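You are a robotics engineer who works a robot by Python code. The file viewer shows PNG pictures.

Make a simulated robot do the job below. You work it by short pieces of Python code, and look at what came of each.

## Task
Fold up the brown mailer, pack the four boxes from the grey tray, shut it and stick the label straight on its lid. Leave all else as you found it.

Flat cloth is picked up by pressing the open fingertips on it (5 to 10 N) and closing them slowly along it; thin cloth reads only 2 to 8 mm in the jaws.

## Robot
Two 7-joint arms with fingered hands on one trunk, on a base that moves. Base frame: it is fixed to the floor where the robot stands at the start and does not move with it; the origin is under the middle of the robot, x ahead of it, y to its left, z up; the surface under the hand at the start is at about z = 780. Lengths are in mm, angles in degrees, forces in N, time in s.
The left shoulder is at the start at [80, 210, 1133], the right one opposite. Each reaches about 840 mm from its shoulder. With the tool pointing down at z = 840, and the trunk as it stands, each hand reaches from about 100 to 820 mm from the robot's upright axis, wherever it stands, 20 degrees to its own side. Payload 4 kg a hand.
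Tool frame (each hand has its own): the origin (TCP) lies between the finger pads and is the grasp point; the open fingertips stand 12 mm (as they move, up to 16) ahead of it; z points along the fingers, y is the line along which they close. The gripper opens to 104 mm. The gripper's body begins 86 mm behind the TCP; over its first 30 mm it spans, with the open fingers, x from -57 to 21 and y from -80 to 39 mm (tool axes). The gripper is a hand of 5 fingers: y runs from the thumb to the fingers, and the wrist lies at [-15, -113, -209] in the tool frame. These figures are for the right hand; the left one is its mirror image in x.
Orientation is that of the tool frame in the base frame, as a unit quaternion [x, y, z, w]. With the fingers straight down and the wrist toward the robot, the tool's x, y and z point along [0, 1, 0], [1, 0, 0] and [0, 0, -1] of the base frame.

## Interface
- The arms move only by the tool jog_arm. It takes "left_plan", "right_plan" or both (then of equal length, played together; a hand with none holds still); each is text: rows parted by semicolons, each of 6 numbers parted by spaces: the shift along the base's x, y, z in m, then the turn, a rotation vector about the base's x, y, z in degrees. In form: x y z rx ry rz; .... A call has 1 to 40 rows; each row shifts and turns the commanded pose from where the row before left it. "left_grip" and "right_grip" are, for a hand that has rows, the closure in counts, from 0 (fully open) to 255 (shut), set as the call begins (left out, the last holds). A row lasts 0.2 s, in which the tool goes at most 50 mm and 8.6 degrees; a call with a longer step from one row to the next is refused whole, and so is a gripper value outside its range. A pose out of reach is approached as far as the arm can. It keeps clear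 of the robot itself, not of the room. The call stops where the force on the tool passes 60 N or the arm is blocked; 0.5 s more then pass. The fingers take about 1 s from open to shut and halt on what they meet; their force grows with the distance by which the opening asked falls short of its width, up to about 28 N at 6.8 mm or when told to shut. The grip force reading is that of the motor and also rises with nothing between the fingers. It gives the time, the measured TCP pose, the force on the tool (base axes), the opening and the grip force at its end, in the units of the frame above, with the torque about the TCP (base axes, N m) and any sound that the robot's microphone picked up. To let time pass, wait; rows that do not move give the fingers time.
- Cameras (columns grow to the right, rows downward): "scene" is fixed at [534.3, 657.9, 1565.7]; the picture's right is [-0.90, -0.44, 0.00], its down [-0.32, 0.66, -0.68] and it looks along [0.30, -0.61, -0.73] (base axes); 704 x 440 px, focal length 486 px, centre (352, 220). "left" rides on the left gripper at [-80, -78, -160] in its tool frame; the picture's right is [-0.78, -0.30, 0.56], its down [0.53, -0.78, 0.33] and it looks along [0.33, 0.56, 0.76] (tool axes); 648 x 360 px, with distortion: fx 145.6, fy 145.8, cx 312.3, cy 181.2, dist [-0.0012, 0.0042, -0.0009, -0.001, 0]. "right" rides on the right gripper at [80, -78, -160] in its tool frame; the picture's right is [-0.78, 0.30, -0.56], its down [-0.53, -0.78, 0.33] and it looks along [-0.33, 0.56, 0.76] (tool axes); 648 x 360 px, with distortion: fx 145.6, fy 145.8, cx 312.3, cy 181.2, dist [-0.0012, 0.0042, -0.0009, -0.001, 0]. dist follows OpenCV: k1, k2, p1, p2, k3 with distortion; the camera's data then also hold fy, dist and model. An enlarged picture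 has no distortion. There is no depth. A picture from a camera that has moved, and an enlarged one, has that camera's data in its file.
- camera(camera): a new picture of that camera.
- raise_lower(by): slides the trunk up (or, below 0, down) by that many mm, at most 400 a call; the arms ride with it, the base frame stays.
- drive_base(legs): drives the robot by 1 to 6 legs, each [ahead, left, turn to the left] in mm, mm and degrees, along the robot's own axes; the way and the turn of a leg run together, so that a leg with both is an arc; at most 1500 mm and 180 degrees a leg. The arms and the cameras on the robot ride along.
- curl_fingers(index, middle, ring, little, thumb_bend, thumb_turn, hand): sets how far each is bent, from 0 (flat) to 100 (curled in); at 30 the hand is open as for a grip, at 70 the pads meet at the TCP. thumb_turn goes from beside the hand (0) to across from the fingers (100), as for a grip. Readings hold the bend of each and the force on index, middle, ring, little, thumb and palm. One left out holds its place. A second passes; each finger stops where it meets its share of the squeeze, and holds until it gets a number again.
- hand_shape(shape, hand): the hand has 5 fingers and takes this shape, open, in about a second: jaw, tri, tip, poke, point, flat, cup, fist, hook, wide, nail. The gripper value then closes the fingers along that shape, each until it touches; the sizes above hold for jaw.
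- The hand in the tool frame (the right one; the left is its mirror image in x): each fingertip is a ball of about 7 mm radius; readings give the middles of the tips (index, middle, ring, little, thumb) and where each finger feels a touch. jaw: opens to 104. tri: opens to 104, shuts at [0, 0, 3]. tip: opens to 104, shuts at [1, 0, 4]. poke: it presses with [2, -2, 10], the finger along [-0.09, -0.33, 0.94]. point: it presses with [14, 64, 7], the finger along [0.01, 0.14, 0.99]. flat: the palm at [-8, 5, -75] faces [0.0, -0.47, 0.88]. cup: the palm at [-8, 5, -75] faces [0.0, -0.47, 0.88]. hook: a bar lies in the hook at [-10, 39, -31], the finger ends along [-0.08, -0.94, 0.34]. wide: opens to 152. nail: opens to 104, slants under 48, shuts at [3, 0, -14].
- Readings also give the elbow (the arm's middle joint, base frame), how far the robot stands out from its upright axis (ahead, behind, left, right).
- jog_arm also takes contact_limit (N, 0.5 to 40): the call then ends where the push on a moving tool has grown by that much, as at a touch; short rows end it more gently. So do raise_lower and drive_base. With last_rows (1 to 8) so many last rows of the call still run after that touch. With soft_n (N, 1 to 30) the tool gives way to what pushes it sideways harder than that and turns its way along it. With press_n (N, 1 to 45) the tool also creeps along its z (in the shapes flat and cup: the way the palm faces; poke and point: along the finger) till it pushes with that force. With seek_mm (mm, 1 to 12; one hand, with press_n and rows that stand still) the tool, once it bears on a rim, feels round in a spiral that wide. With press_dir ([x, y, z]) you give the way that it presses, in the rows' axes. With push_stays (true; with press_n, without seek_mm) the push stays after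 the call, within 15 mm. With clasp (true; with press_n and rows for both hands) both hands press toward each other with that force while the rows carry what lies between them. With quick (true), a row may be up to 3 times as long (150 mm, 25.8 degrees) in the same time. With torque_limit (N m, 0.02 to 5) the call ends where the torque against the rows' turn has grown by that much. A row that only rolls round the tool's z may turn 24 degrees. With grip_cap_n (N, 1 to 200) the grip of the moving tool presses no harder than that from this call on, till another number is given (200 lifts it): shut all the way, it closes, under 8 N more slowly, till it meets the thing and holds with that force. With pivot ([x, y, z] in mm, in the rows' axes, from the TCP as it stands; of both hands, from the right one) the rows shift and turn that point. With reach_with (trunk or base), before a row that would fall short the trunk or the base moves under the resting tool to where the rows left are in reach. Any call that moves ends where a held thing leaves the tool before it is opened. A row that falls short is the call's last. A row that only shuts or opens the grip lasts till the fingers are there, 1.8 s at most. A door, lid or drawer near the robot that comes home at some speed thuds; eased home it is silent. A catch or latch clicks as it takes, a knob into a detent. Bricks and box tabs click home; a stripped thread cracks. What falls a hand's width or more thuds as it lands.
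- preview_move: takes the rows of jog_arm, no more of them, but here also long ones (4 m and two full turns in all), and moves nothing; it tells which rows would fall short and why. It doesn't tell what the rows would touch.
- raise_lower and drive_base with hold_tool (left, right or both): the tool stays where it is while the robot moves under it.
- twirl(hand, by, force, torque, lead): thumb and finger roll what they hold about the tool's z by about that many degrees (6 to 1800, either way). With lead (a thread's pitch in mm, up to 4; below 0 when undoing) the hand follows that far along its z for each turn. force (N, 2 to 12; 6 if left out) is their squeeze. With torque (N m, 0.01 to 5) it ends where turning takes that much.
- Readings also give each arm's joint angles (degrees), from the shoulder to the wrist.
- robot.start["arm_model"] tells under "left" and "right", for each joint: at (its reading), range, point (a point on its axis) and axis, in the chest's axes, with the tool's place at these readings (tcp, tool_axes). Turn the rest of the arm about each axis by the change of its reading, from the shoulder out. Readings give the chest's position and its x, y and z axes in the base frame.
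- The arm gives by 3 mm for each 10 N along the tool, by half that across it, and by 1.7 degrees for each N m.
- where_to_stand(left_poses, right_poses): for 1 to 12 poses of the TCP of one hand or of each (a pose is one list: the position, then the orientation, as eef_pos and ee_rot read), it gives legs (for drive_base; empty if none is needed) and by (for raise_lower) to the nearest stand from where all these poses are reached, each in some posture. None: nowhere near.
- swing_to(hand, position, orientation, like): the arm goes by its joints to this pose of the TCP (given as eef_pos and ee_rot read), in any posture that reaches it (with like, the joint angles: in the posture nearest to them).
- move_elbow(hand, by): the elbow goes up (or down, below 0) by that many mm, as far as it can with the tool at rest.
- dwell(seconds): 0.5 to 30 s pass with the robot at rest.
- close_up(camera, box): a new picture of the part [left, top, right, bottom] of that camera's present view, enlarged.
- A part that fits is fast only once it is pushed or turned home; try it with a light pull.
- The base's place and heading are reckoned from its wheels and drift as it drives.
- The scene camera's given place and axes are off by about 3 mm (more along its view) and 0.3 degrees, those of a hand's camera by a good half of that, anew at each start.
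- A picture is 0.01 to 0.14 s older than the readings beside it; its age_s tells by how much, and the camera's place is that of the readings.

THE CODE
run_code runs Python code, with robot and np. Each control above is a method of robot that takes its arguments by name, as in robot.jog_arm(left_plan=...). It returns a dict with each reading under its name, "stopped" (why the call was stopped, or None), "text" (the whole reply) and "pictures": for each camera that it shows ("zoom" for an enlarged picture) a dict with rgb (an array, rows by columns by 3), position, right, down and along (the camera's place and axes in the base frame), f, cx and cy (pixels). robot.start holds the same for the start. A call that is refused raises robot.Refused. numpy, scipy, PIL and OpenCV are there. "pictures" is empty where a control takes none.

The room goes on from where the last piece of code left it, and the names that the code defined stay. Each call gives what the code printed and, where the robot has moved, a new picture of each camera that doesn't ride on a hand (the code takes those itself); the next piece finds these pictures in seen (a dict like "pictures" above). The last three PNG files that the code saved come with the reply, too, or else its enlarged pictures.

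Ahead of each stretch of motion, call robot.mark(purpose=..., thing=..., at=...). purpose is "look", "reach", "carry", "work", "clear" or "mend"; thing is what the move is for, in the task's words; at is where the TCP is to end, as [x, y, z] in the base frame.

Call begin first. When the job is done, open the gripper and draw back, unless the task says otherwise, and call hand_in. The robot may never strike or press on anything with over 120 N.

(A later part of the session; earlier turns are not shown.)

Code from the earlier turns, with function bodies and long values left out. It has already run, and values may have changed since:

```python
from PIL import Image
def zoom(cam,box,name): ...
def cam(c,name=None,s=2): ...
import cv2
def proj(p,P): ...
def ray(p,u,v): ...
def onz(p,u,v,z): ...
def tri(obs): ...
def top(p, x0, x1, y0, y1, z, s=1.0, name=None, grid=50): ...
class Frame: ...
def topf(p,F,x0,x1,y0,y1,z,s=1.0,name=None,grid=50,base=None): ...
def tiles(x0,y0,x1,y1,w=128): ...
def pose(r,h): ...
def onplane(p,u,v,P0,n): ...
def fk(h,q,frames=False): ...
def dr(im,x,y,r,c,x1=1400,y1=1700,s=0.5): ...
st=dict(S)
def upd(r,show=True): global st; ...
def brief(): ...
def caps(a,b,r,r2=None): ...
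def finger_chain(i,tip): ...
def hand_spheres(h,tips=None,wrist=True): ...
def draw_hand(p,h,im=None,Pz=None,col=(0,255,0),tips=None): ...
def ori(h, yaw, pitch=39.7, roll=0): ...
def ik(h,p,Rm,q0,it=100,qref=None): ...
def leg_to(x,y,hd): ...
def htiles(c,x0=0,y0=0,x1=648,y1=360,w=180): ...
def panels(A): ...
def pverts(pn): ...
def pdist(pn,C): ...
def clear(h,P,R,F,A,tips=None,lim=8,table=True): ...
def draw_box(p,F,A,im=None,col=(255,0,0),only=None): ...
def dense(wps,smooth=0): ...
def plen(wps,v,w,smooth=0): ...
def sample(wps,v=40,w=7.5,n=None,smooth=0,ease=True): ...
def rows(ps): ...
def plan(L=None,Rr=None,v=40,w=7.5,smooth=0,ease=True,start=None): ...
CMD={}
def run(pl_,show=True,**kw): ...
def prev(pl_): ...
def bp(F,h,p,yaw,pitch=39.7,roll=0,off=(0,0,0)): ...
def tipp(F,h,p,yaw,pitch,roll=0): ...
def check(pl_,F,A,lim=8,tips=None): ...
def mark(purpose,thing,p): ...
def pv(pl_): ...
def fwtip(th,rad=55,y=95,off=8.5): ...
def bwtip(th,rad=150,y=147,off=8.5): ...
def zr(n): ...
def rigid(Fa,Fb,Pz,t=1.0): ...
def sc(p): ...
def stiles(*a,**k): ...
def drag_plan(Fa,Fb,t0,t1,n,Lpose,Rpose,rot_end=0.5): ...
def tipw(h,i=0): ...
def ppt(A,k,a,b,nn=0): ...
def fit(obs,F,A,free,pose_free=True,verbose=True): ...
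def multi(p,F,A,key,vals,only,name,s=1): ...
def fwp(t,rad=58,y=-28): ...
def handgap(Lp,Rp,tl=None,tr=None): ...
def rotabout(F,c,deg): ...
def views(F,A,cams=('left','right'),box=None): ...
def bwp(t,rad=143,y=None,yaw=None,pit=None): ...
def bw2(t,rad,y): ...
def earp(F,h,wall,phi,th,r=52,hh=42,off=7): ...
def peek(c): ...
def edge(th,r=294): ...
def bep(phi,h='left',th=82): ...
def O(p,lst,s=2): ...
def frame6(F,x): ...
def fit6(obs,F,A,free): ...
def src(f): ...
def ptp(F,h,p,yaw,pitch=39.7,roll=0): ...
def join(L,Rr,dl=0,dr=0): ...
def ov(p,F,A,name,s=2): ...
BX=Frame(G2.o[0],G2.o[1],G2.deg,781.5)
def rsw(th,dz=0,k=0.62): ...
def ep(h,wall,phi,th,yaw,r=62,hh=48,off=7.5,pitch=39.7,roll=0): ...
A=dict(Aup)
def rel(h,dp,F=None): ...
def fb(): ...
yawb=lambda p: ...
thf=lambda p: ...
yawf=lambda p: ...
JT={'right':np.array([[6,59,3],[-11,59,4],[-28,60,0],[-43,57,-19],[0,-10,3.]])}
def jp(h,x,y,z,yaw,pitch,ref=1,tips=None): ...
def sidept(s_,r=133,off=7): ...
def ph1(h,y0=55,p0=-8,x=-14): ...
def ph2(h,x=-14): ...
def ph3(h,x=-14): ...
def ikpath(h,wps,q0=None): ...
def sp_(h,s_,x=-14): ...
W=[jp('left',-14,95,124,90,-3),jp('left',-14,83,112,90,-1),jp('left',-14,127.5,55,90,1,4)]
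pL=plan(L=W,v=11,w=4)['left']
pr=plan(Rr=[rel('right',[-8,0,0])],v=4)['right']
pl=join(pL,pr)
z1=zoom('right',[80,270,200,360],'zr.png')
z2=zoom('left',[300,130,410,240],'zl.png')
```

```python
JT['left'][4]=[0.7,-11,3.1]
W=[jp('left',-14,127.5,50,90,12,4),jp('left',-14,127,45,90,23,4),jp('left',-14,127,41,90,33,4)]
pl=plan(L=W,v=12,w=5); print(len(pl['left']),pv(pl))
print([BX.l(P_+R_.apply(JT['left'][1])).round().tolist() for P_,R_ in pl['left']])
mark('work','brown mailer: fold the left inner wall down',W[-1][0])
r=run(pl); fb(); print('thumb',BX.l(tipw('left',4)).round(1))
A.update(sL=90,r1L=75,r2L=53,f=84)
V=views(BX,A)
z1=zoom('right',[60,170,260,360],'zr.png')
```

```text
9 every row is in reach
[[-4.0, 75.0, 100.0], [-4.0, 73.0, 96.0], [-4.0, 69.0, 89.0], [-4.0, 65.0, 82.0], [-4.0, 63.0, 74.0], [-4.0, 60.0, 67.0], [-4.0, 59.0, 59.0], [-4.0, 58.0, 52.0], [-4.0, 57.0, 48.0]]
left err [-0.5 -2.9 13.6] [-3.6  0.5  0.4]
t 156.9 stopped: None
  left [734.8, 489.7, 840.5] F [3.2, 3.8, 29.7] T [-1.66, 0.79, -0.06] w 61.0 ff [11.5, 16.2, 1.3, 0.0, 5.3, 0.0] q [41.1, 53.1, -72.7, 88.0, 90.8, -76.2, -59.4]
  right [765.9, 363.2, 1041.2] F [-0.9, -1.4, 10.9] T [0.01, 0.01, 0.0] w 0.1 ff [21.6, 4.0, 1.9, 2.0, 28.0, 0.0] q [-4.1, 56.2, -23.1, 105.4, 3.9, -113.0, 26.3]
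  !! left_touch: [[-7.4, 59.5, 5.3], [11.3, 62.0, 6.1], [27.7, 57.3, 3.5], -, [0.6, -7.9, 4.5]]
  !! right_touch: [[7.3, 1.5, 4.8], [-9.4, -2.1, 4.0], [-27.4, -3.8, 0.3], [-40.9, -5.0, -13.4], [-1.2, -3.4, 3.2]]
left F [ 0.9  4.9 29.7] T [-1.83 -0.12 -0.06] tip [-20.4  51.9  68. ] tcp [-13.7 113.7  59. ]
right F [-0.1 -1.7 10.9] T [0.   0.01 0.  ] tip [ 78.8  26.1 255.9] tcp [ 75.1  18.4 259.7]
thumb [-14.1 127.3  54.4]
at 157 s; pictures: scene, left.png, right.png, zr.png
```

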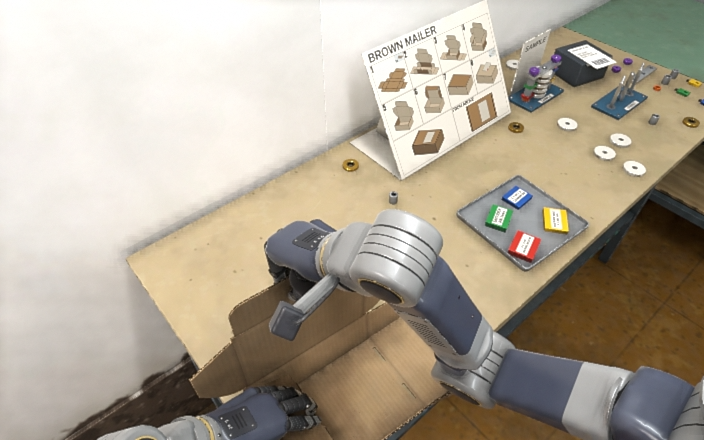

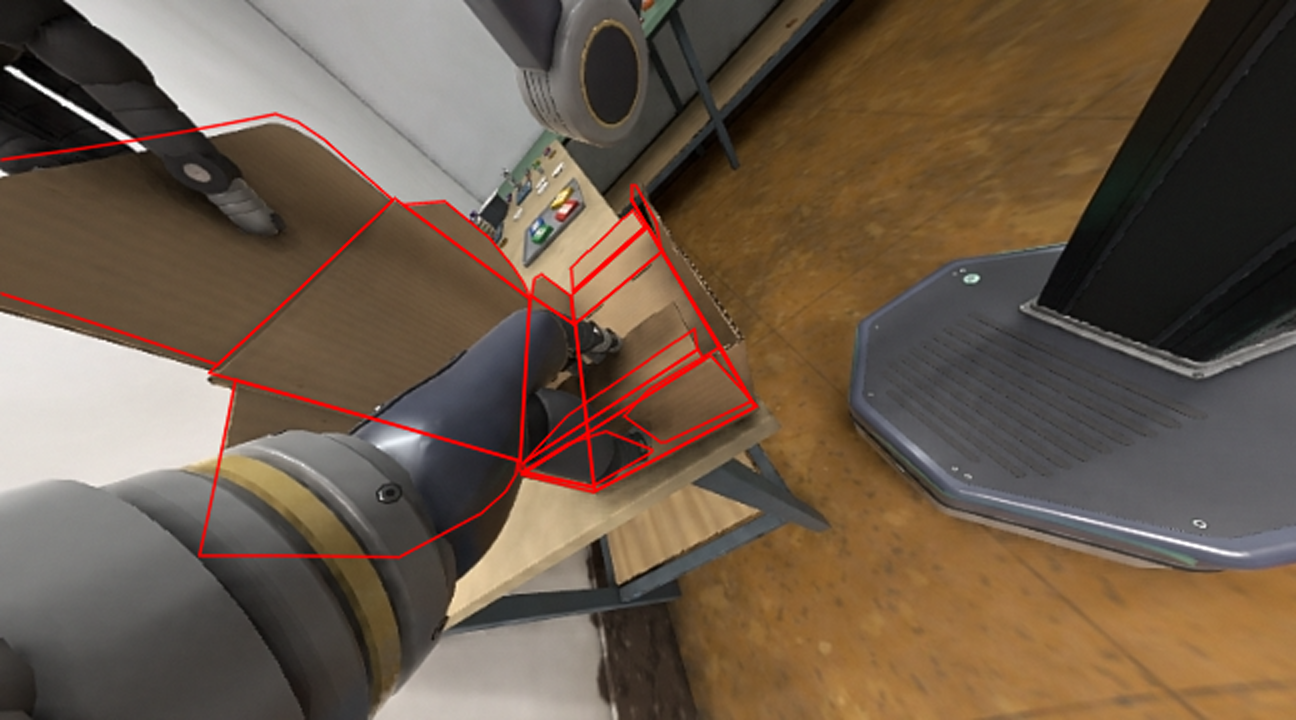

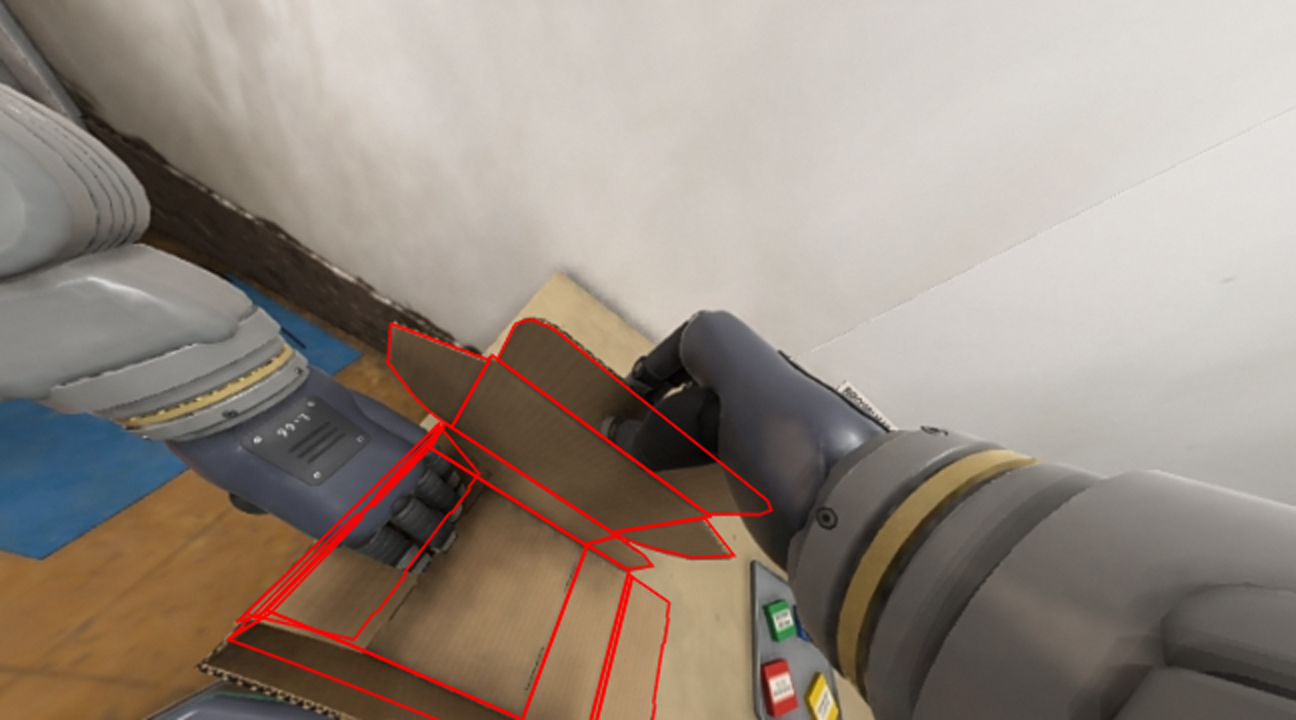

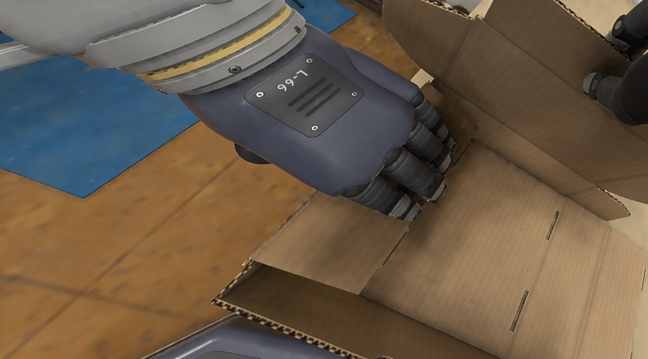

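```python
def zz(c,box,name,F=None,A_=None):
    z=zoom(c,box,name)
    if F is not None: ov(z,F,A_,name)
    else: Image.fromarray(cv2.resize(z['rgb'],None,fx=2,fy=2,interpolation=cv2.INTER_CUBIC)).save(name)
    return z
z1=zz('right',[85,290,185,350],'a.png')
z2=zz('left',[305,145,395,215],'b.png')
z3=zz('right',[190,190,280,260],'c.png')
```

```text
at 157 s; pictures: a.png, b.png, c.png
```

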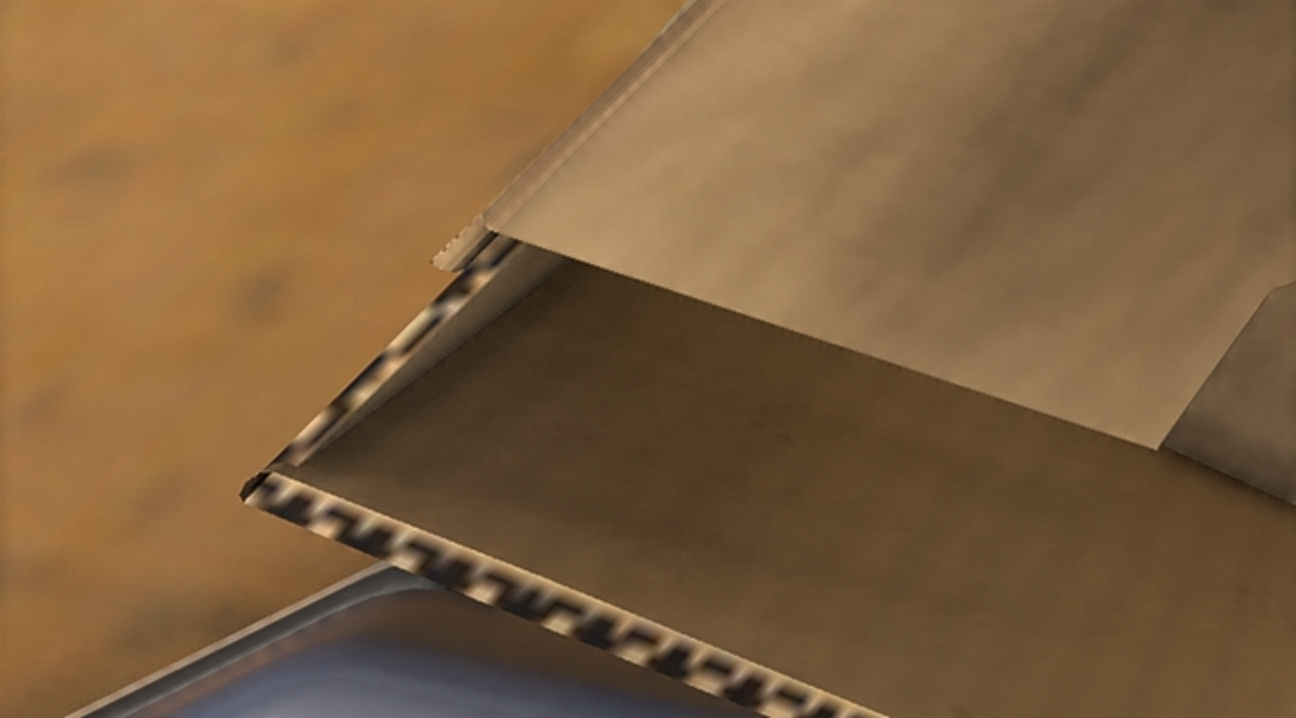

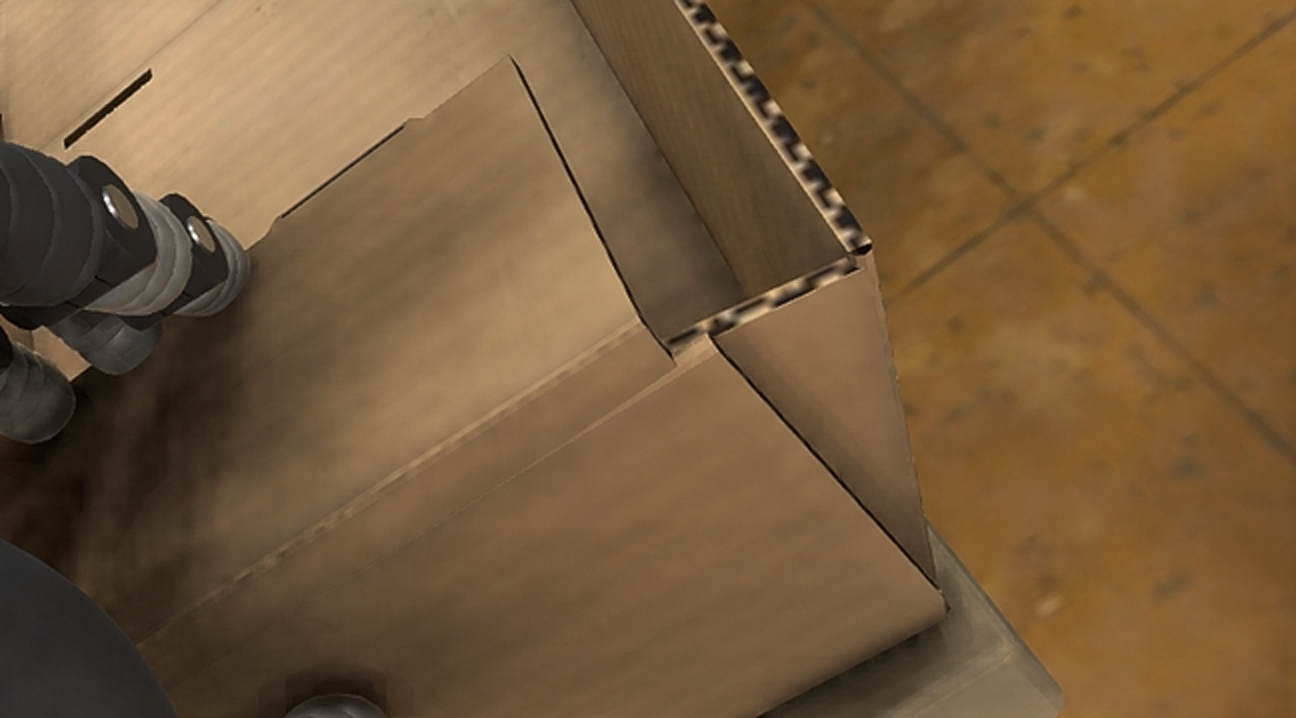

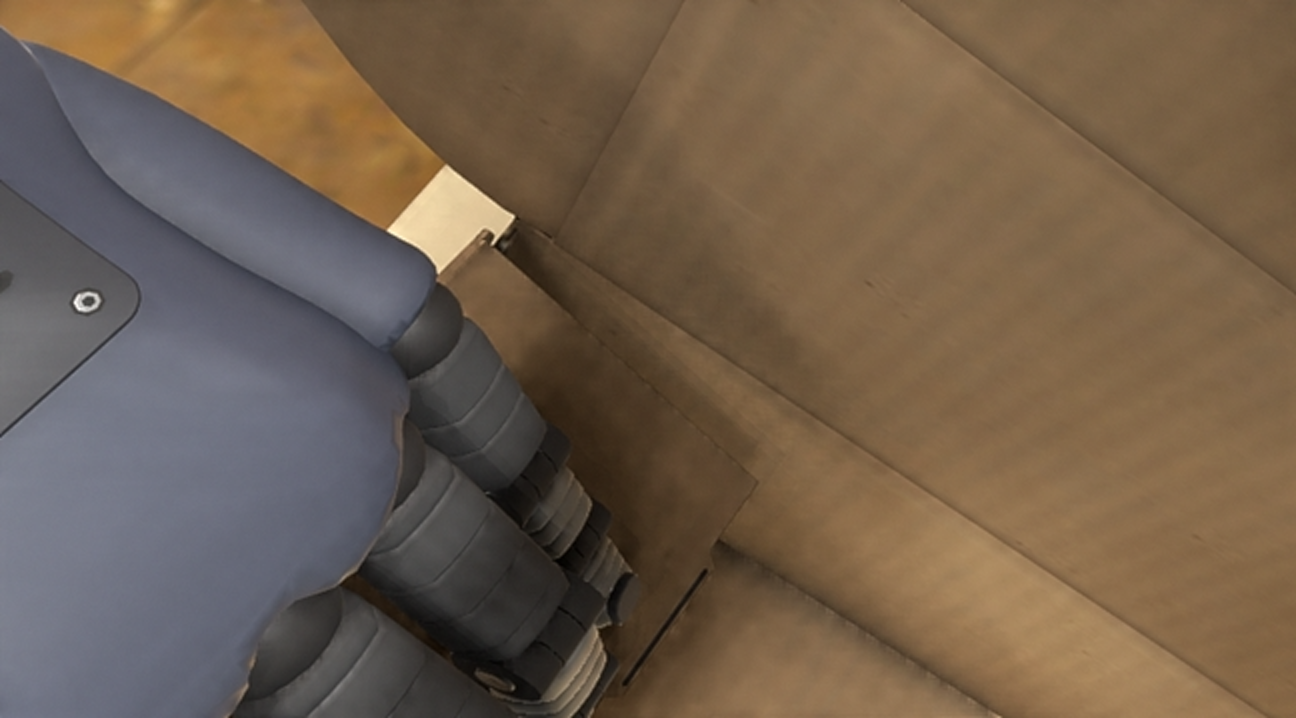

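```python
def ringp(x,y,z,yaw,pitch): return bp(BX,'left',[x,y,z],yaw,pitch,0,JT['left'][2])
def showh(ps,h='left',idx=(0,1,2,4),tips=None):
    t=JT[h] if tips is None else tips
    for P_,R_ in ps: print([BX.l(P_+R_.apply(t[i])).round().astype(int).tolist() for i in idx])
W1=[jp('left',-14,128,54,90,14,4),ringp(-25,68,89,-88,12),ringp(-54,71,89,-82,12),ringp(-58,70,89,-70,13),ringp(-54,68,88,-54,14)]
W2=[ringp(-38,67,87,-52,14),ringp(-24,66,86,-51,14)]
showh(W1+W2)
Aj={**A,'f':77,'feL':98,'sL':90,'r1L':25,'r2L':68}
p1=plan(L=W1,v=22,w=7,start={'left':CMD['left']})['left']
p2=plan(L=W2,v=9,start={'left':p1[-1]})['left']
pl={'left':p1+p2[1:]}; print(len(p1),len(p2),pv(pl))
for i,(P_,R_) in enumerate(pl['left']):
    print(i,{k:v for k,v in clear('left',P_,R_,BX,Aj,JT['left'],7).items() if not k.startswith('inL')})
```

```text
[[-21, 65, 84], [-4, 65, 84], [13, 65, 88], [-14, 128, 54]]
[[-59, 66, 86], [-42, 66, 85], [-25, 68, 89], [-54, 128, 53]]
[[-88, 66, 86], [-71, 68, 85], [-54, 71, 89], [-90, 128, 53]]
[[-90, 58, 86], [-74, 63, 85], [-58, 70, 89], [-105, 119, 54]]
[[-81, 48, 85], [-67, 57, 84], [-54, 68, 88], [-113, 103, 54]]
[[-65, 46, 84], [-51, 56, 83], [-38, 67, 87], [-98, 100, 53]]
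[[-50, 44, 83], [-37, 55, 82], [-24, 66, 86], [-85, 97, 52]]
13 6 every row is in reach
0 {'sL:t3': -0.5}
1 {'sL:t3': -0.3}
2 {'sL:t3': 0.1}
3 {'sL:t3': 0.4}
4 {'sL:t3': 0.6}
5 {'sL:t3': 0.8}
6 {'sL:t3': 0.8}
7 {'f:i3': 6.2, 'f:t3': 4.2, 'feL:t3': 4.2, 'sL:t3': 4.1}
8 {'f:i3': 4.6, 'f:t3': 2.8, 'feL:t3': 2.8}
9 {'f:i3': 4.1}
10 {'f:i3': 5.3}
11 {}
12 {}
13 {}
14 {'f:t3': 4.7}
15 {'f:t3': -2.1, 'f:t2': 5.6, 'feL:t3': 5.4, 'feL:t2': 5.8}
16 {'f:t3': -8.1, 'f:t2': -1.1, 'feL:t3': 0.2, 'feL:t2': -0.3}
17 {'f:t3': -8.1, 'f:t2': -4.4, 'feL:t3': -2.4, 'feL:t2': -2.9}
at 157 s; pictures: scene
```

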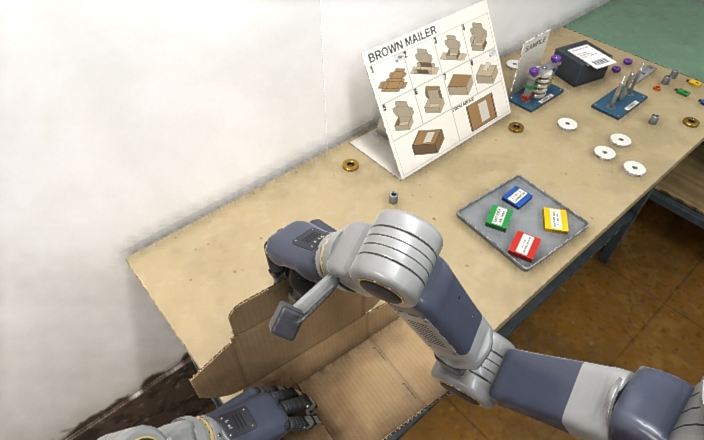

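```python
def ringp(x,y,z,yaw,pitch,roll=14): return bp(BX,'left',[x,y,z],yaw,pitch,roll,JT['left'][2])
W1=[jp('left',-14,128,54,90,14,4),ringp(-25,69,87,-84,12,10),ringp(-52,74,87,-74,12),ringp(-56,72,87,-62,13),ringp(-51,68,86,-48,14)]
W2=[ringp(-36,67,85,-47,14),ringp(-21,66,84,-46,14)]
showh(W1+W2)
p1=plan(L=W1,v=22,w=7,start={'left':CMD['left']})['left']
p2=plan(L=W2,v=9,start={'left':p1[-1]})['left']
pl={'left':p1+p2[1:]}; print(len(p1),len(p2),pv(pl))
for i,(P_,R_) in enumerate(pl['left']):
    print(i,{k:v for k,v in clear('left',P_,R_,BX,Aj,JT['left'],7).items() if not k.startswith('inL')})
print(clear('left',*pl['left'][-1],BX,{**Aj,'f':90,'feL':90},JT['left'],7))
```

```text
[[-21, 65, 84], [-4, 65, 84], [13, 65, 88], [-14, 128, 54]]
[[-59, 64, 90], [-42, 66, 86], [-25, 69, 87], [-66, 125, 57]]
[[-84, 63, 92], [-68, 67, 87], [-52, 74, 87], [-105, 121, 59]]
[[-85, 54, 92], [-70, 62, 87], [-56, 72, 87], [-118, 107, 60]]
[[-74, 44, 91], [-63, 55, 86], [-51, 68, 86], [-120, 88, 60]]
[[-59, 42, 90], [-47, 54, 85], [-36, 67, 85], [-105, 85, 59]]
[[-44, 41, 89], [-32, 53, 84], [-21, 66, 84], [-91, 83, 58]]
13 6 every row is in reach
0 {'sL:t3': -0.5}
1 {'sL:t3': -0.2}
2 {'sL:t3': 0.2}
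3 {'sL:t3': 0.4}
4 {'sL:t3': -0.2}
5 {'sL:t3': -1.3}
6 {'feL:t3': 3.2, 'sL:t3': -2.7}
7 {'f:t3': -1.0, 'feL:t3': -1.0, 'sL:t3': 6.8}
8 {}
9 {}
10 {}
11 {}
12 {}
13 {}
14 {}
15 {'f:t3': 2.7}
16 {'f:t3': -4.4, 'f:t2': 3.6}
17 {'f:t3': -7.9, 'f:t2': 0.2}
{'f:t3': 5.3, 'inL:l3': 6.8, 'inL:i3': 2.2, 'inL:r3': -4.0, 'inL:m3': -3.3}
at 157 s; pictures: scene
```

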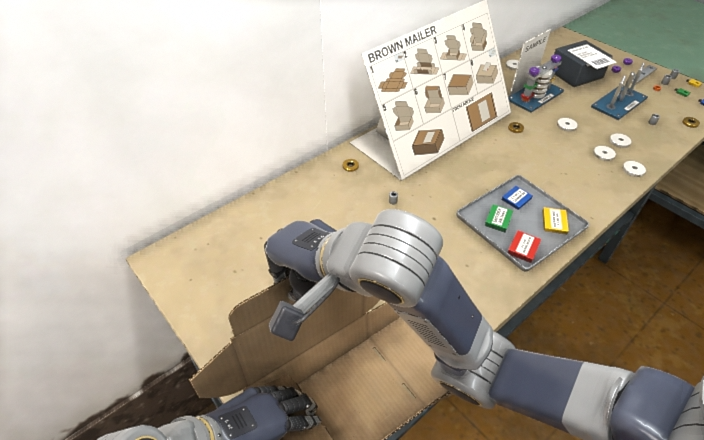

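```python
def thp(x,y,z,yaw,pitch,roll=14): return bp(BX,'left',[x,y,z],yaw,pitch,roll,JT['left'][4])
W1=[thp(-14,128,54,-90,14,0),thp(-60,130,56,-90,12,9),thp(-97,130,58,-85,12),thp(-108,118,58,-74,13),thp(-105,106,58,-66,13)]
W2=[thp(-95,104,57,-64,13),thp(-84.5,103,56,-63,13)]
showh(W1+W2)
p1=plan(L=W1,v=20,w=7,start={'left':CMD['left']})['left']
p2=plan(L=W2,v=7,start={'left':p1[-1]})['left']
pl={'left':p1+p2[1:]}; print(len(p1),len(p2),pv(pl))
for i,(P_,R_) in enumerate(pl['left']):
    print(i,{k:v for k,v in clear('left',P_,R_,BX,Aj,JT['left'],7).items() if not k.startswith('inL')})
print(clear('left',*pl['left'][-1],BX,{**Aj,'f':90,'feL':90},JT['left'],7))
```

```text
[[-21, 65, 84], [-4, 65, 84], [13, 65, 88], [-14, 128, 54]]
[[-60, 68, 89], [-43, 68, 86], [-26, 70, 87], [-60, 130, 56]]
[[-87, 69, 91], [-71, 70, 86], [-54, 74, 86], [-97, 130, 58]]
[[-87, 59, 90], [-71, 64, 85], [-55, 71, 85], [-108, 118, 58]]
[[-76, 51, 90], [-61, 58, 85], [-46, 66, 85], [-105, 106, 58]]
[[-64, 50, 89], [-49, 57, 84], [-34, 67, 84], [-95, 104, 57]]
[[-52, 49, 88], [-38, 57, 83], [-23, 67, 83], [-84, 103, 56]]
12 6 every row is in reach
0 {'sL:t3': -0.5}
1 {'sL:t3': -0.2}
2 {'sL:t3': 0.2}
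3 {'sL:t3': 0.4}
4 {'sL:t3': 1.0}
5 {'sL:t3': 1.9}
6 {'sL:t3': 2.5}
7 {'f:t3': 6.8, 'feL:t3': 6.5, 'sL:t3': 4.5}
8 {'f:t3': 6.6, 'feL:t3': 6.6}
9 {}
10 {}
11 {'f:t3': 6.3}
12 {'f:t3': 3.8, 'feL:t3': 5.8}
13 {'f:t3': -1.0, 'f:t2': 3.7, 'feL:t3': 1.4, 'feL:t2': 3.7}
14 {'f:t3': -5.9, 'f:t2': -0.8, 'feL:t3': -2.7, 'feL:t2': -0.8}
15 {'f:t3': -8.6, 'f:t2': -4.8, 'feL:t3': -7.5, 'feL:t2': -4.8, 'sL:t3': 6.0, 'sL:t2': 6.8}
16 {'f:t3': -8.5, 'f:t2': -5.9, 'feL:t3': -9.2, 'feL:t2': -5.9, 'sL:t3': 3.6, 'sL:t2': 4.3}
{'f:t3': -0.7, 'f:t2': 6.1, 'feL:t3': 3.4, 'feL:t2': 6.1, 'sL:t3': 3.6, 'sL:t2': 4.3, 'inL:l3': 5.5, 'inL:i3': 0.7, 'inL:r3': -5.2, 'inL:m3': -4.6}
at 157 s; pictures: scene
```

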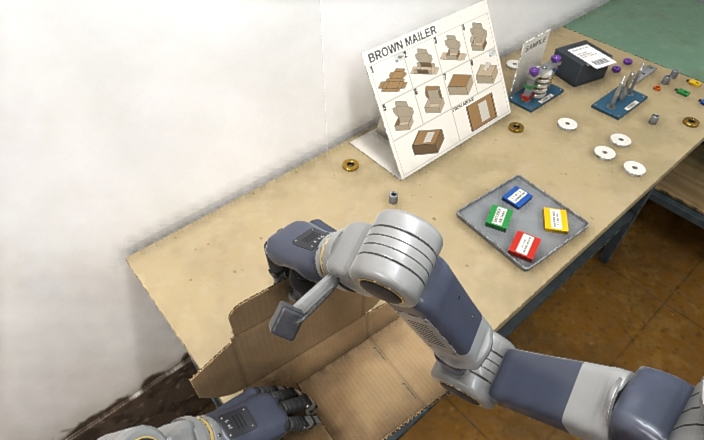

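```python
mark('mend','brown mailer: push the leaning front wall upright so its ear goes under the rim',p2[-1][0])
r=run(pl); fb(); print('thumb',BX.l(tipw('left',4)).round(1),'ring',BX.l(tipw('left',2)).round(1))
A.update(sL=90,r1L=30,r2L=70,f=89,feL=90)
V=views(BX,A)
z1=zz('right',[60,170,260,360],'zr.png')
```

```text
left err [-0.8 -2.6 -1.8] [ 0.6  0.  -0.2]
t 160.6 stopped: None
  left [668.3, 503.8, 843.3] F [-3.9, 2.8, 2.1] T [0.0, 0.01, 0.04] w 54.4 ff [0.1, 0.1, 1.2, 0.1, 6.0, 0.0] q [80.3, 21.6, -90.0, 111.6, 73.5, -70.2, -38.7]
  right [765.2, 362.2, 1040.9] F [0.1, -1.2, 11.2] T [0.04, 0.04, -0.06] w 0.1 ff [22.7, 3.7, 1.3, 1.8, 28.1, 0.1] q [-4.2, 56.4, -23.0, 105.3, 4.0, -113.2, 26.3]
  !! left_touch: [-, -, [28.8, 55.0, 6.2], -, [7.9, -7.3, 2.1]]
  !! right_touch: [[5.3, 1.9, 5.0], [-9.3, -1.5, 4.2], [-26.8, -3.7, -0.8], [-40.9, -4.8, -14.6], [-2.2, -3.5, 2.7]]
left F [-4.8  0.5  2.1] T [-0.    0.01  0.04] tip [-51.1  47.1  85.3] tcp [-78.7  93.6  61.8]
right F [ 0.7 -1.  11.2] T [ 0.02  0.05 -0.06] tip [ 78.5  24.  255.8] tcp [ 75.   17.2 259.4]
thumb [-81.7 102.8  55.8] ring [-24.4  64.7  78. ]
at 161 s; pictures: scene, left.png, right.png, zr.png
```

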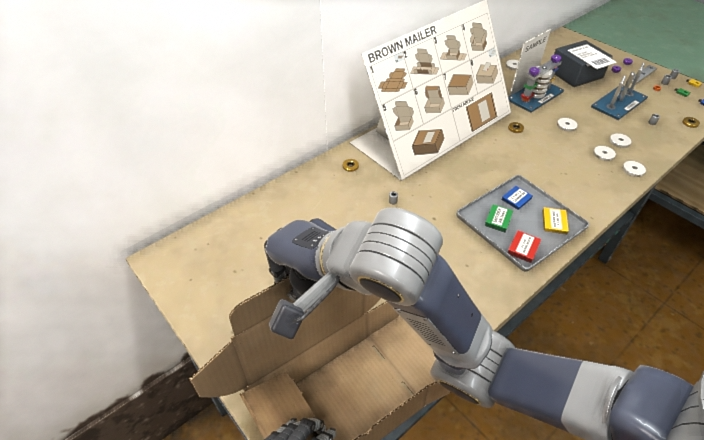

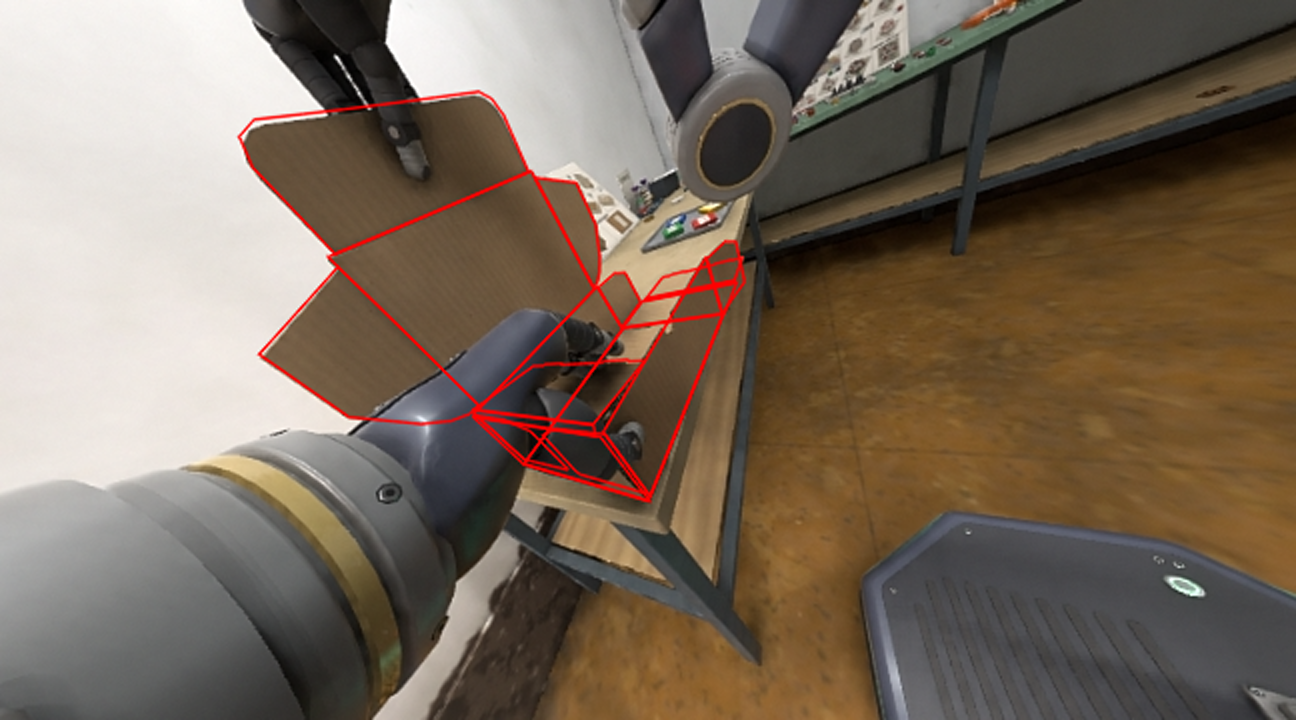

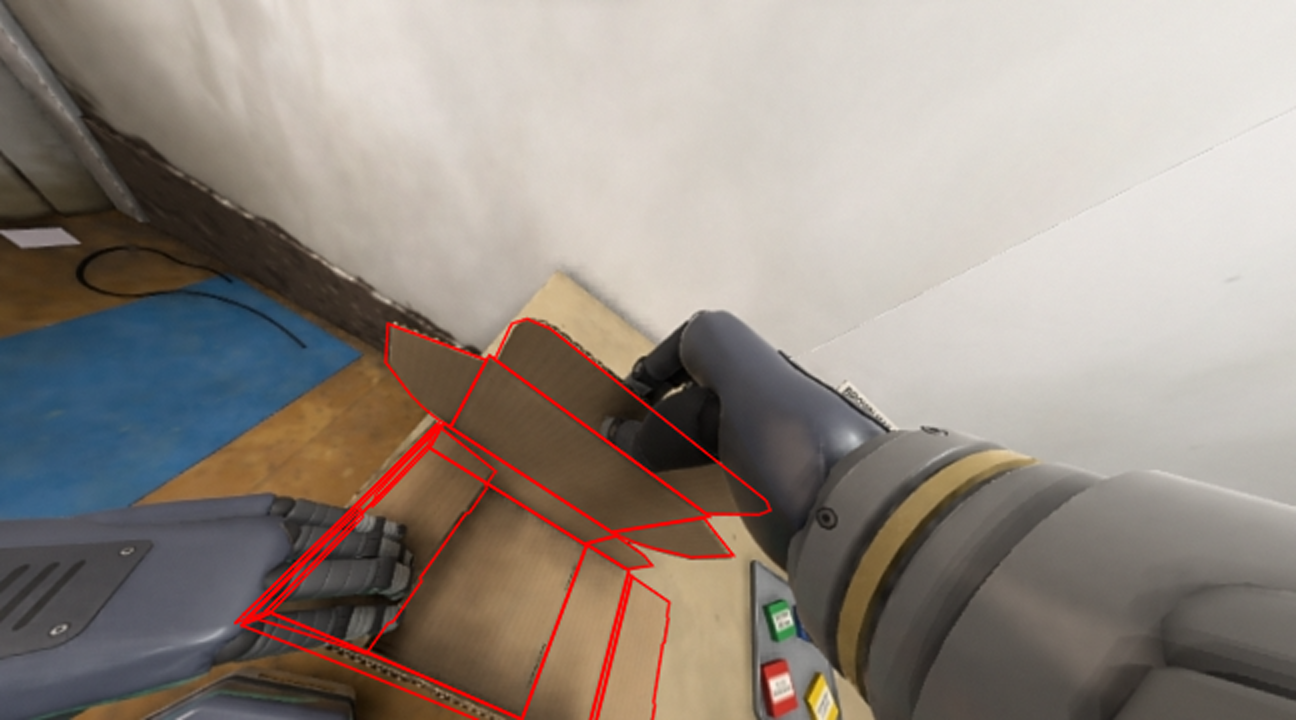

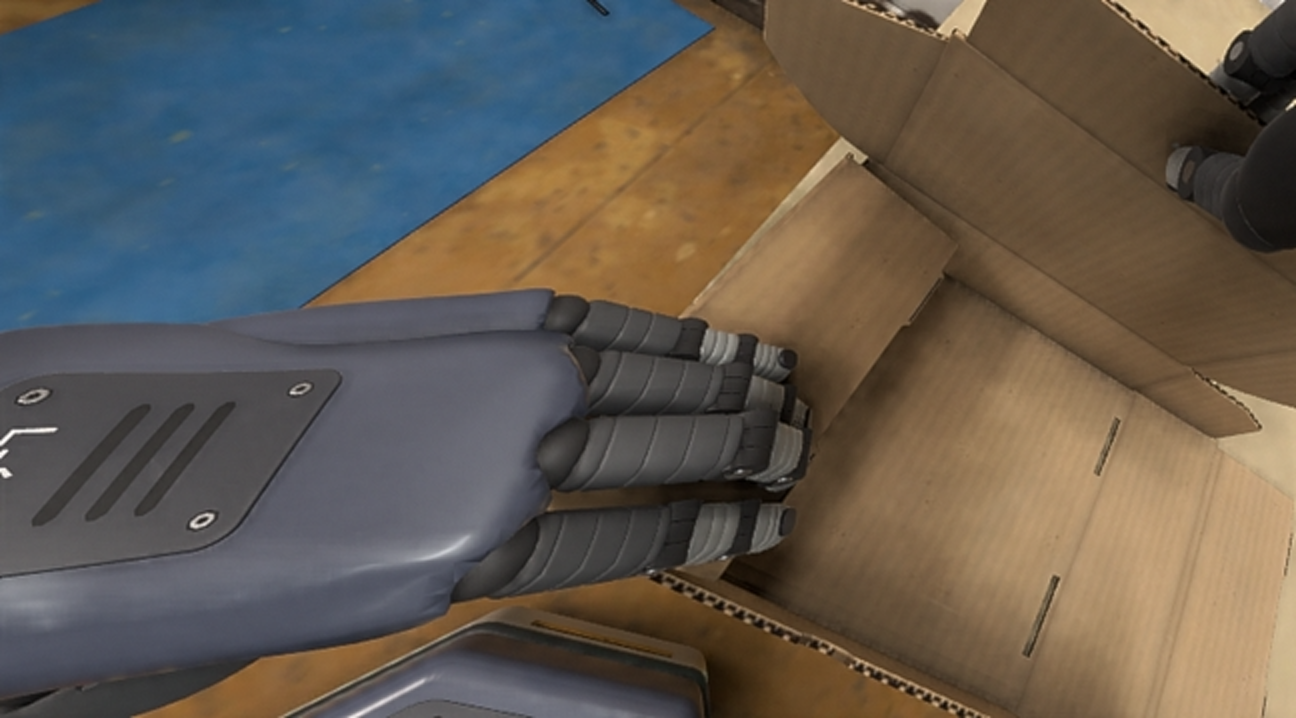

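```python
W1=[thp(-98,107,57,-67,13),thp(-101,121,58,-77,13),thp(-91,132,58,-86,13),thp(-58,130,56,-90,14,8),thp(-22,127.5,53,-90,17,0)]
W2=[thp(-20,127,50,-90,24,0)]
showh(W1+W2)
p1=plan(L=W1,v=20,w=7)['left']; p2=plan(L=W2,v=8,w=3,start={'left':p1[-1]})['left']
pl={'left':p1+p2[1:]}; print(len(p1),len(p2),pv(pl))
for i,(P_,R_) in enumerate(pl['left']):
    print(i,{k:v for k,v in clear('left',P_,R_,BX,{**A,'f':83},JT['left'],6).items() if not k.startswith('inL')})
mark('work','brown mailer: fold the left inner wall down',p2[-1][0])
r=run(pl); fb(); print('thumb',BX.l(tipw('left',4)).round(1),'ring',BX.l(tipw('left',2)).round(1))
A.update(sL=90,r1L=35,r2L=80,f=84,feL=90)
V=views(BX,A)
z2=zz('left',[295,135,405,225],'b.png')
```

```text
[[-70, 51, 89], [-55, 58, 84], [-39, 66, 84], [-98, 107, 57]]
[[-83, 61, 90], [-67, 65, 85], [-50, 71, 85], [-101, 121, 58]]
[[-82, 70, 90], [-66, 72, 85], [-49, 75, 85], [-91, 132, 58]]
[[-58, 67, 87], [-42, 67, 84], [-24, 68, 85], [-58, 130, 56]]
[[-29, 63, 80], [-12, 63, 79], [5, 63, 83], [-22, 128, 53]]
[[-27, 60, 69], [-10, 59, 68], [7, 59, 72], [-20, 127, 50]]
9 5 every row is in reach
0 {'f:t3': -7.8, 'f:t2': -2.8, 'feL:t3': -3.1, 'feL:t2': -2.8, 'sL:t3': 4.0, 'sL:t2': 3.8}
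1 {'f:t3': 0.5, 'f:t2': 5.8, 'feL:t3': 3.2, 'feL:t2': 5.8}
2 {}
3 {}
4 {}
5 {'sL:t3': 3.4}
6 {'feL:t3': 5.6, 'sL:t3': 2.1}
7 {'feL:t3': 4.2, 'sL:t3': 0.7}
8 {'feL:t3': 3.5, 'sL:t3': 0.0}
9 {'feL:t3': 3.4, 'sL:t3': -0.1}
10 {'feL:t3': 3.3, 'sL:t3': -0.2}
11 {'feL:t3': 3.1, 'sL:t3': -0.4}
12 {'feL:t3': 3.0, 'sL:t3': -0.5}
left err [-68.6  22.2   9.8] [-6.3 16.  25.9]
t 161.7 stopped: stopped in row 3 (left hand): the held thing left the tool; the commanded pose is now the measured one
  left [661.9, 518.4, 847.3] F [0.3, 0.0, 1.0] T [-0.04, -0.07, 0.01] w 50.9 ff [0.1, 0.4, 0.4, 0.1, 0.0, 0.1] q [80.2, 23.5, -88.1, 110.8, 79.5, -74.5, -43.6]
  right [765.9, 363.7, 1042.7] F [-0.5, -1.4, 2.6] T [0.04, 0.03, 0.0] w 0.1 ff [20.7, 3.3, 1.3, 2.2, 27.2, 0.1] q [-4.3, 56.6, -23.0, 105.5, 3.9, -113.5, 26.4]
  !! left_touch: [-, [11.4, 54.1, 10.2], [28.9, 55.5, 5.6], -, -]
  !! right_touch: [[6.5, 0.6, 3.7], [-10.4, -1.1, 3.4], [-27.3, -4.2, 0.2], [-42.0, -4.7, -13.3], [-0.8, -4.1, 3.2]]
left F [0.3 0.1 1. ] T [-0.   -0.08  0.01] tip [-68.4  54.6  89.8] tcp [-91.4 103.2  65.8]
right F [ 0.2 -1.5  2.6] T [0.02 0.05 0.  ] tip [ 78.4  25.6 257.7] tcp [ 74.8  18.8 261.2]
thumb [-93.4 108.9  62.4] ring [-38.8  68.4  84.1]
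at 162 s; pictures: scene, left.png, right.png, b.png
```

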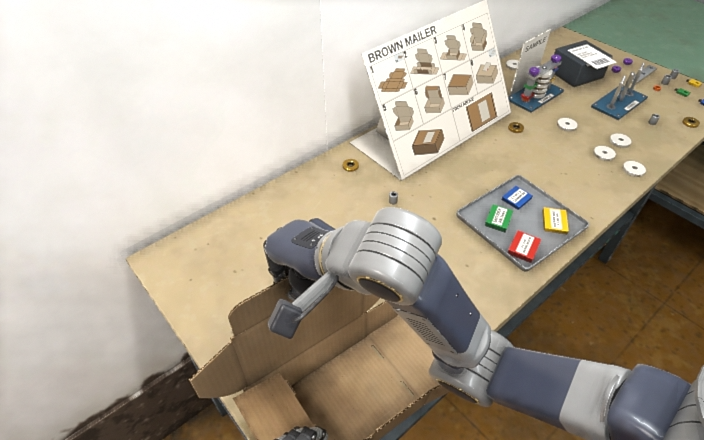

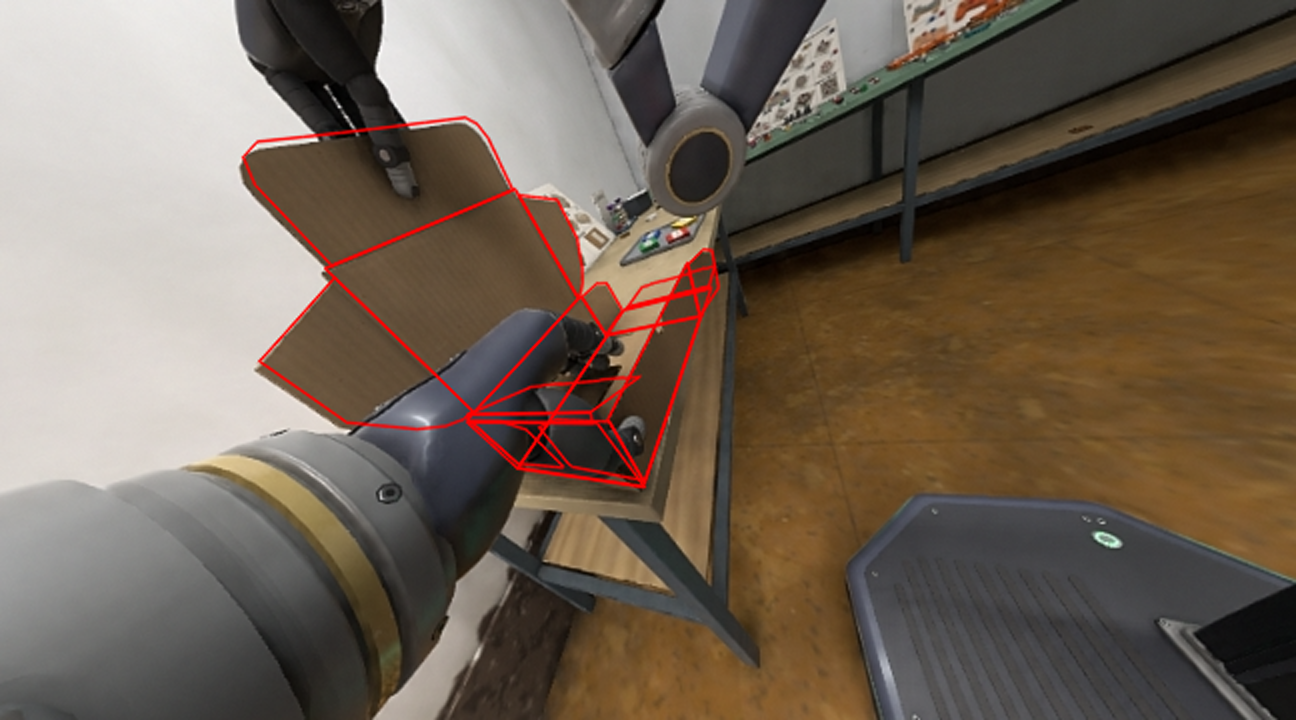

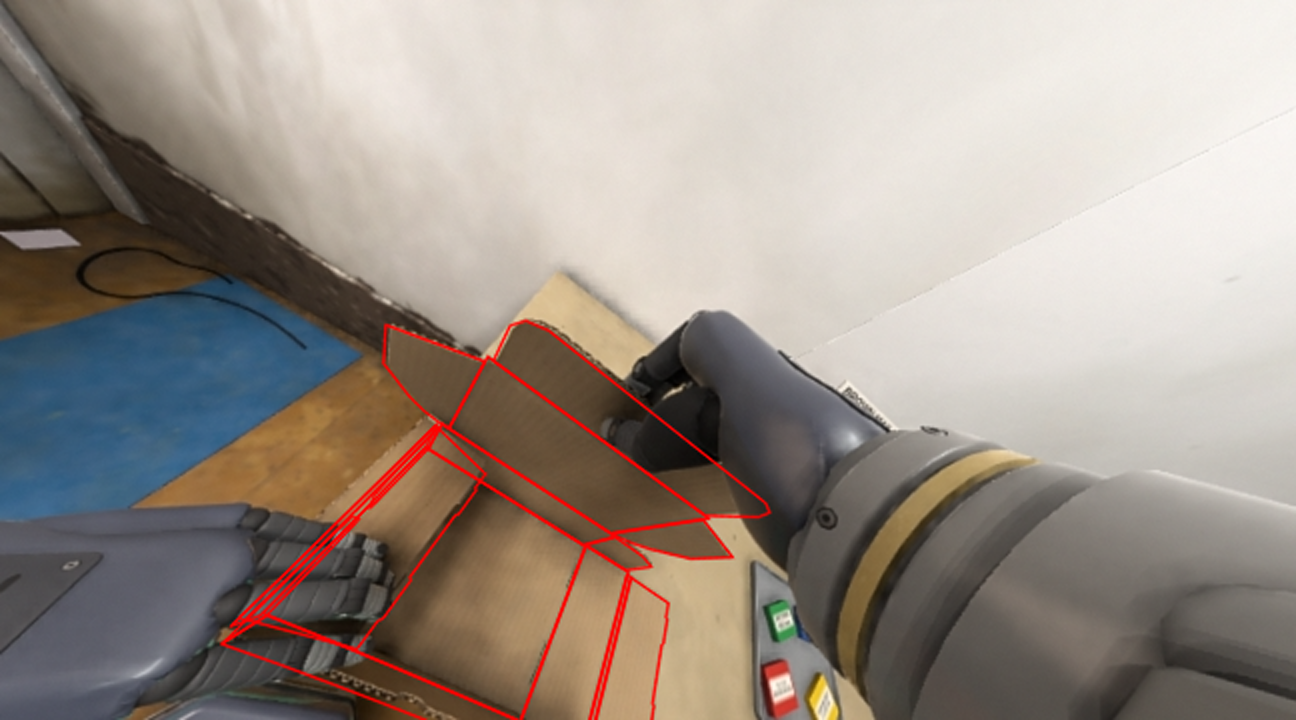

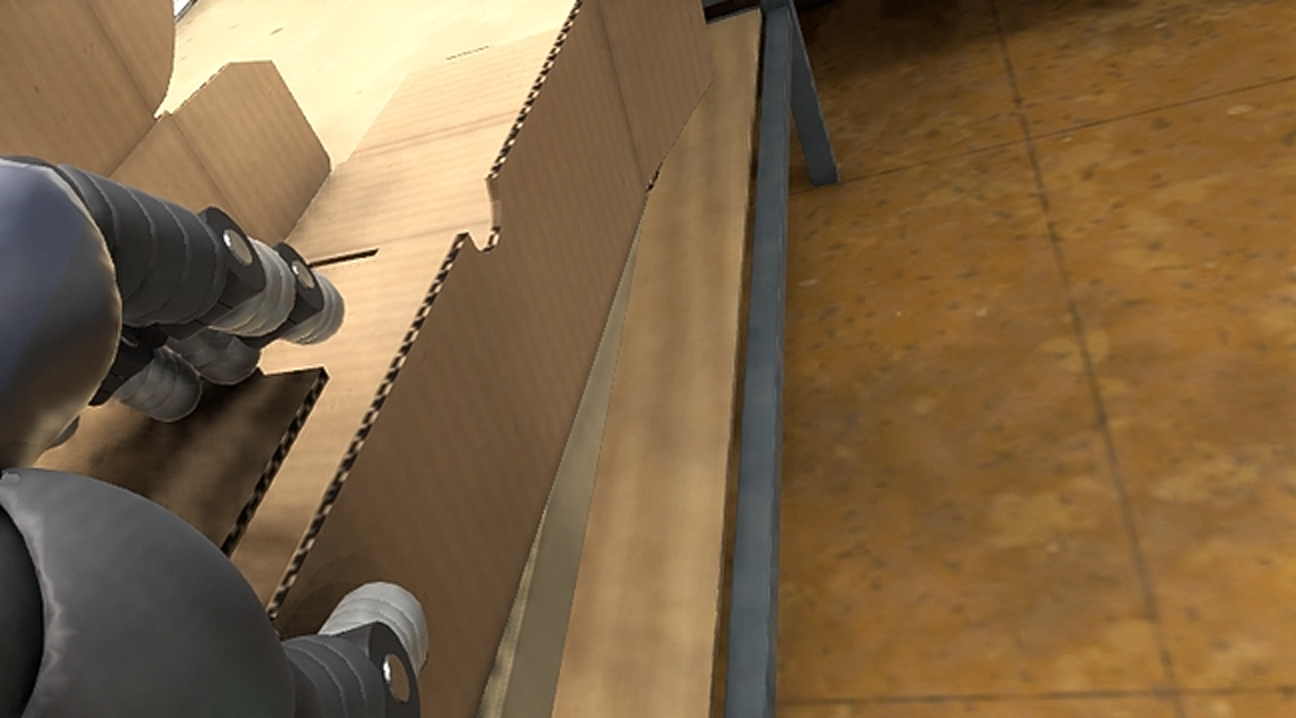

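```python
print(st['left_fingertips'],st['left_bend'])
JT['left']=np.array(st['left_fingertips'],float)
W1=[thp(-99,122,61,-78,13),thp(-92,137,59,-86,13),thp(-60,135,57,-90,14,8),thp(-22,128,53,-90,17,0)]
W2=[thp(-20,127.5,50,-90,23,0)]
showh(W1+W2)
p1=plan(L=W1,v=20,w=7)['left']; p2=plan(L=W2,v=8,w=3,start={'left':p1[-1]})['left']
pL=p1+p2[1:]
pr=plan(Rr=[rel('right',[0,0,-4.8])],v=3,ease=False)['right']
pl=join(pL,pr,1,0); print(len(pL),pv(pl))
for i,(P_,R_) in enumerate(pl['left']):
    print(i,{k:v for k,v in clear('left',P_,R_,BX,{**A,'f':87,'sL':85},JT['left'],6).items() if not k.startswith('inL')})
```

```text
[[-5.1, 58.6, 2.8], [9.7, 57.1, 5.4], [28.0, 59.4, 0.9], [42.8, 57.2, -19.1], [1.3, -6.8, 0.2]] [31.0, 32.0, 30.0, 30.0, 66.0, 100.0]
[[-83, 64, 88], [-70, 68, 82], [-52, 73, 83], [-99, 122, 61]]
[[-84, 78, 86], [-71, 80, 80], [-52, 82, 81], [-92, 137, 59]]
[[-61, 75, 84], [-47, 76, 79], [-28, 76, 81], [-60, 135, 57]]
[[-28, 67, 76], [-14, 67, 73], [5, 67, 78], [-22, 128, 53]]
[[-26, 64, 66], [-12, 65, 63], [7, 64, 68], [-20, 128, 50]]
11 every row is in reach
0 {'f:t3': 5.0}
1 {'f:t3': 5.0}
2 {}
3 {'f:i3': 4.3, 'f:m3': 3.9}
4 {'f:i3': 2.9, 'f:m3': 2.5}
5 {'f:i3': 5.9, 'sL:t3': 3.2}
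6 {'sL:t3': 1.1}
7 {'feL:t3': 5.8, 'sL:t3': -2.3}
8 {'feL:t3': 4.0, 'sL:t3': -4.1}
9 {'feL:t3': 3.9, 'sL:t3': -4.1}
10 {'feL:t3': 3.6, 'sL:t3': -4.2}
11 {'feL:t3': 3.5, 'sL:t3': -4.3}
at 162 s; pictures: scene
```

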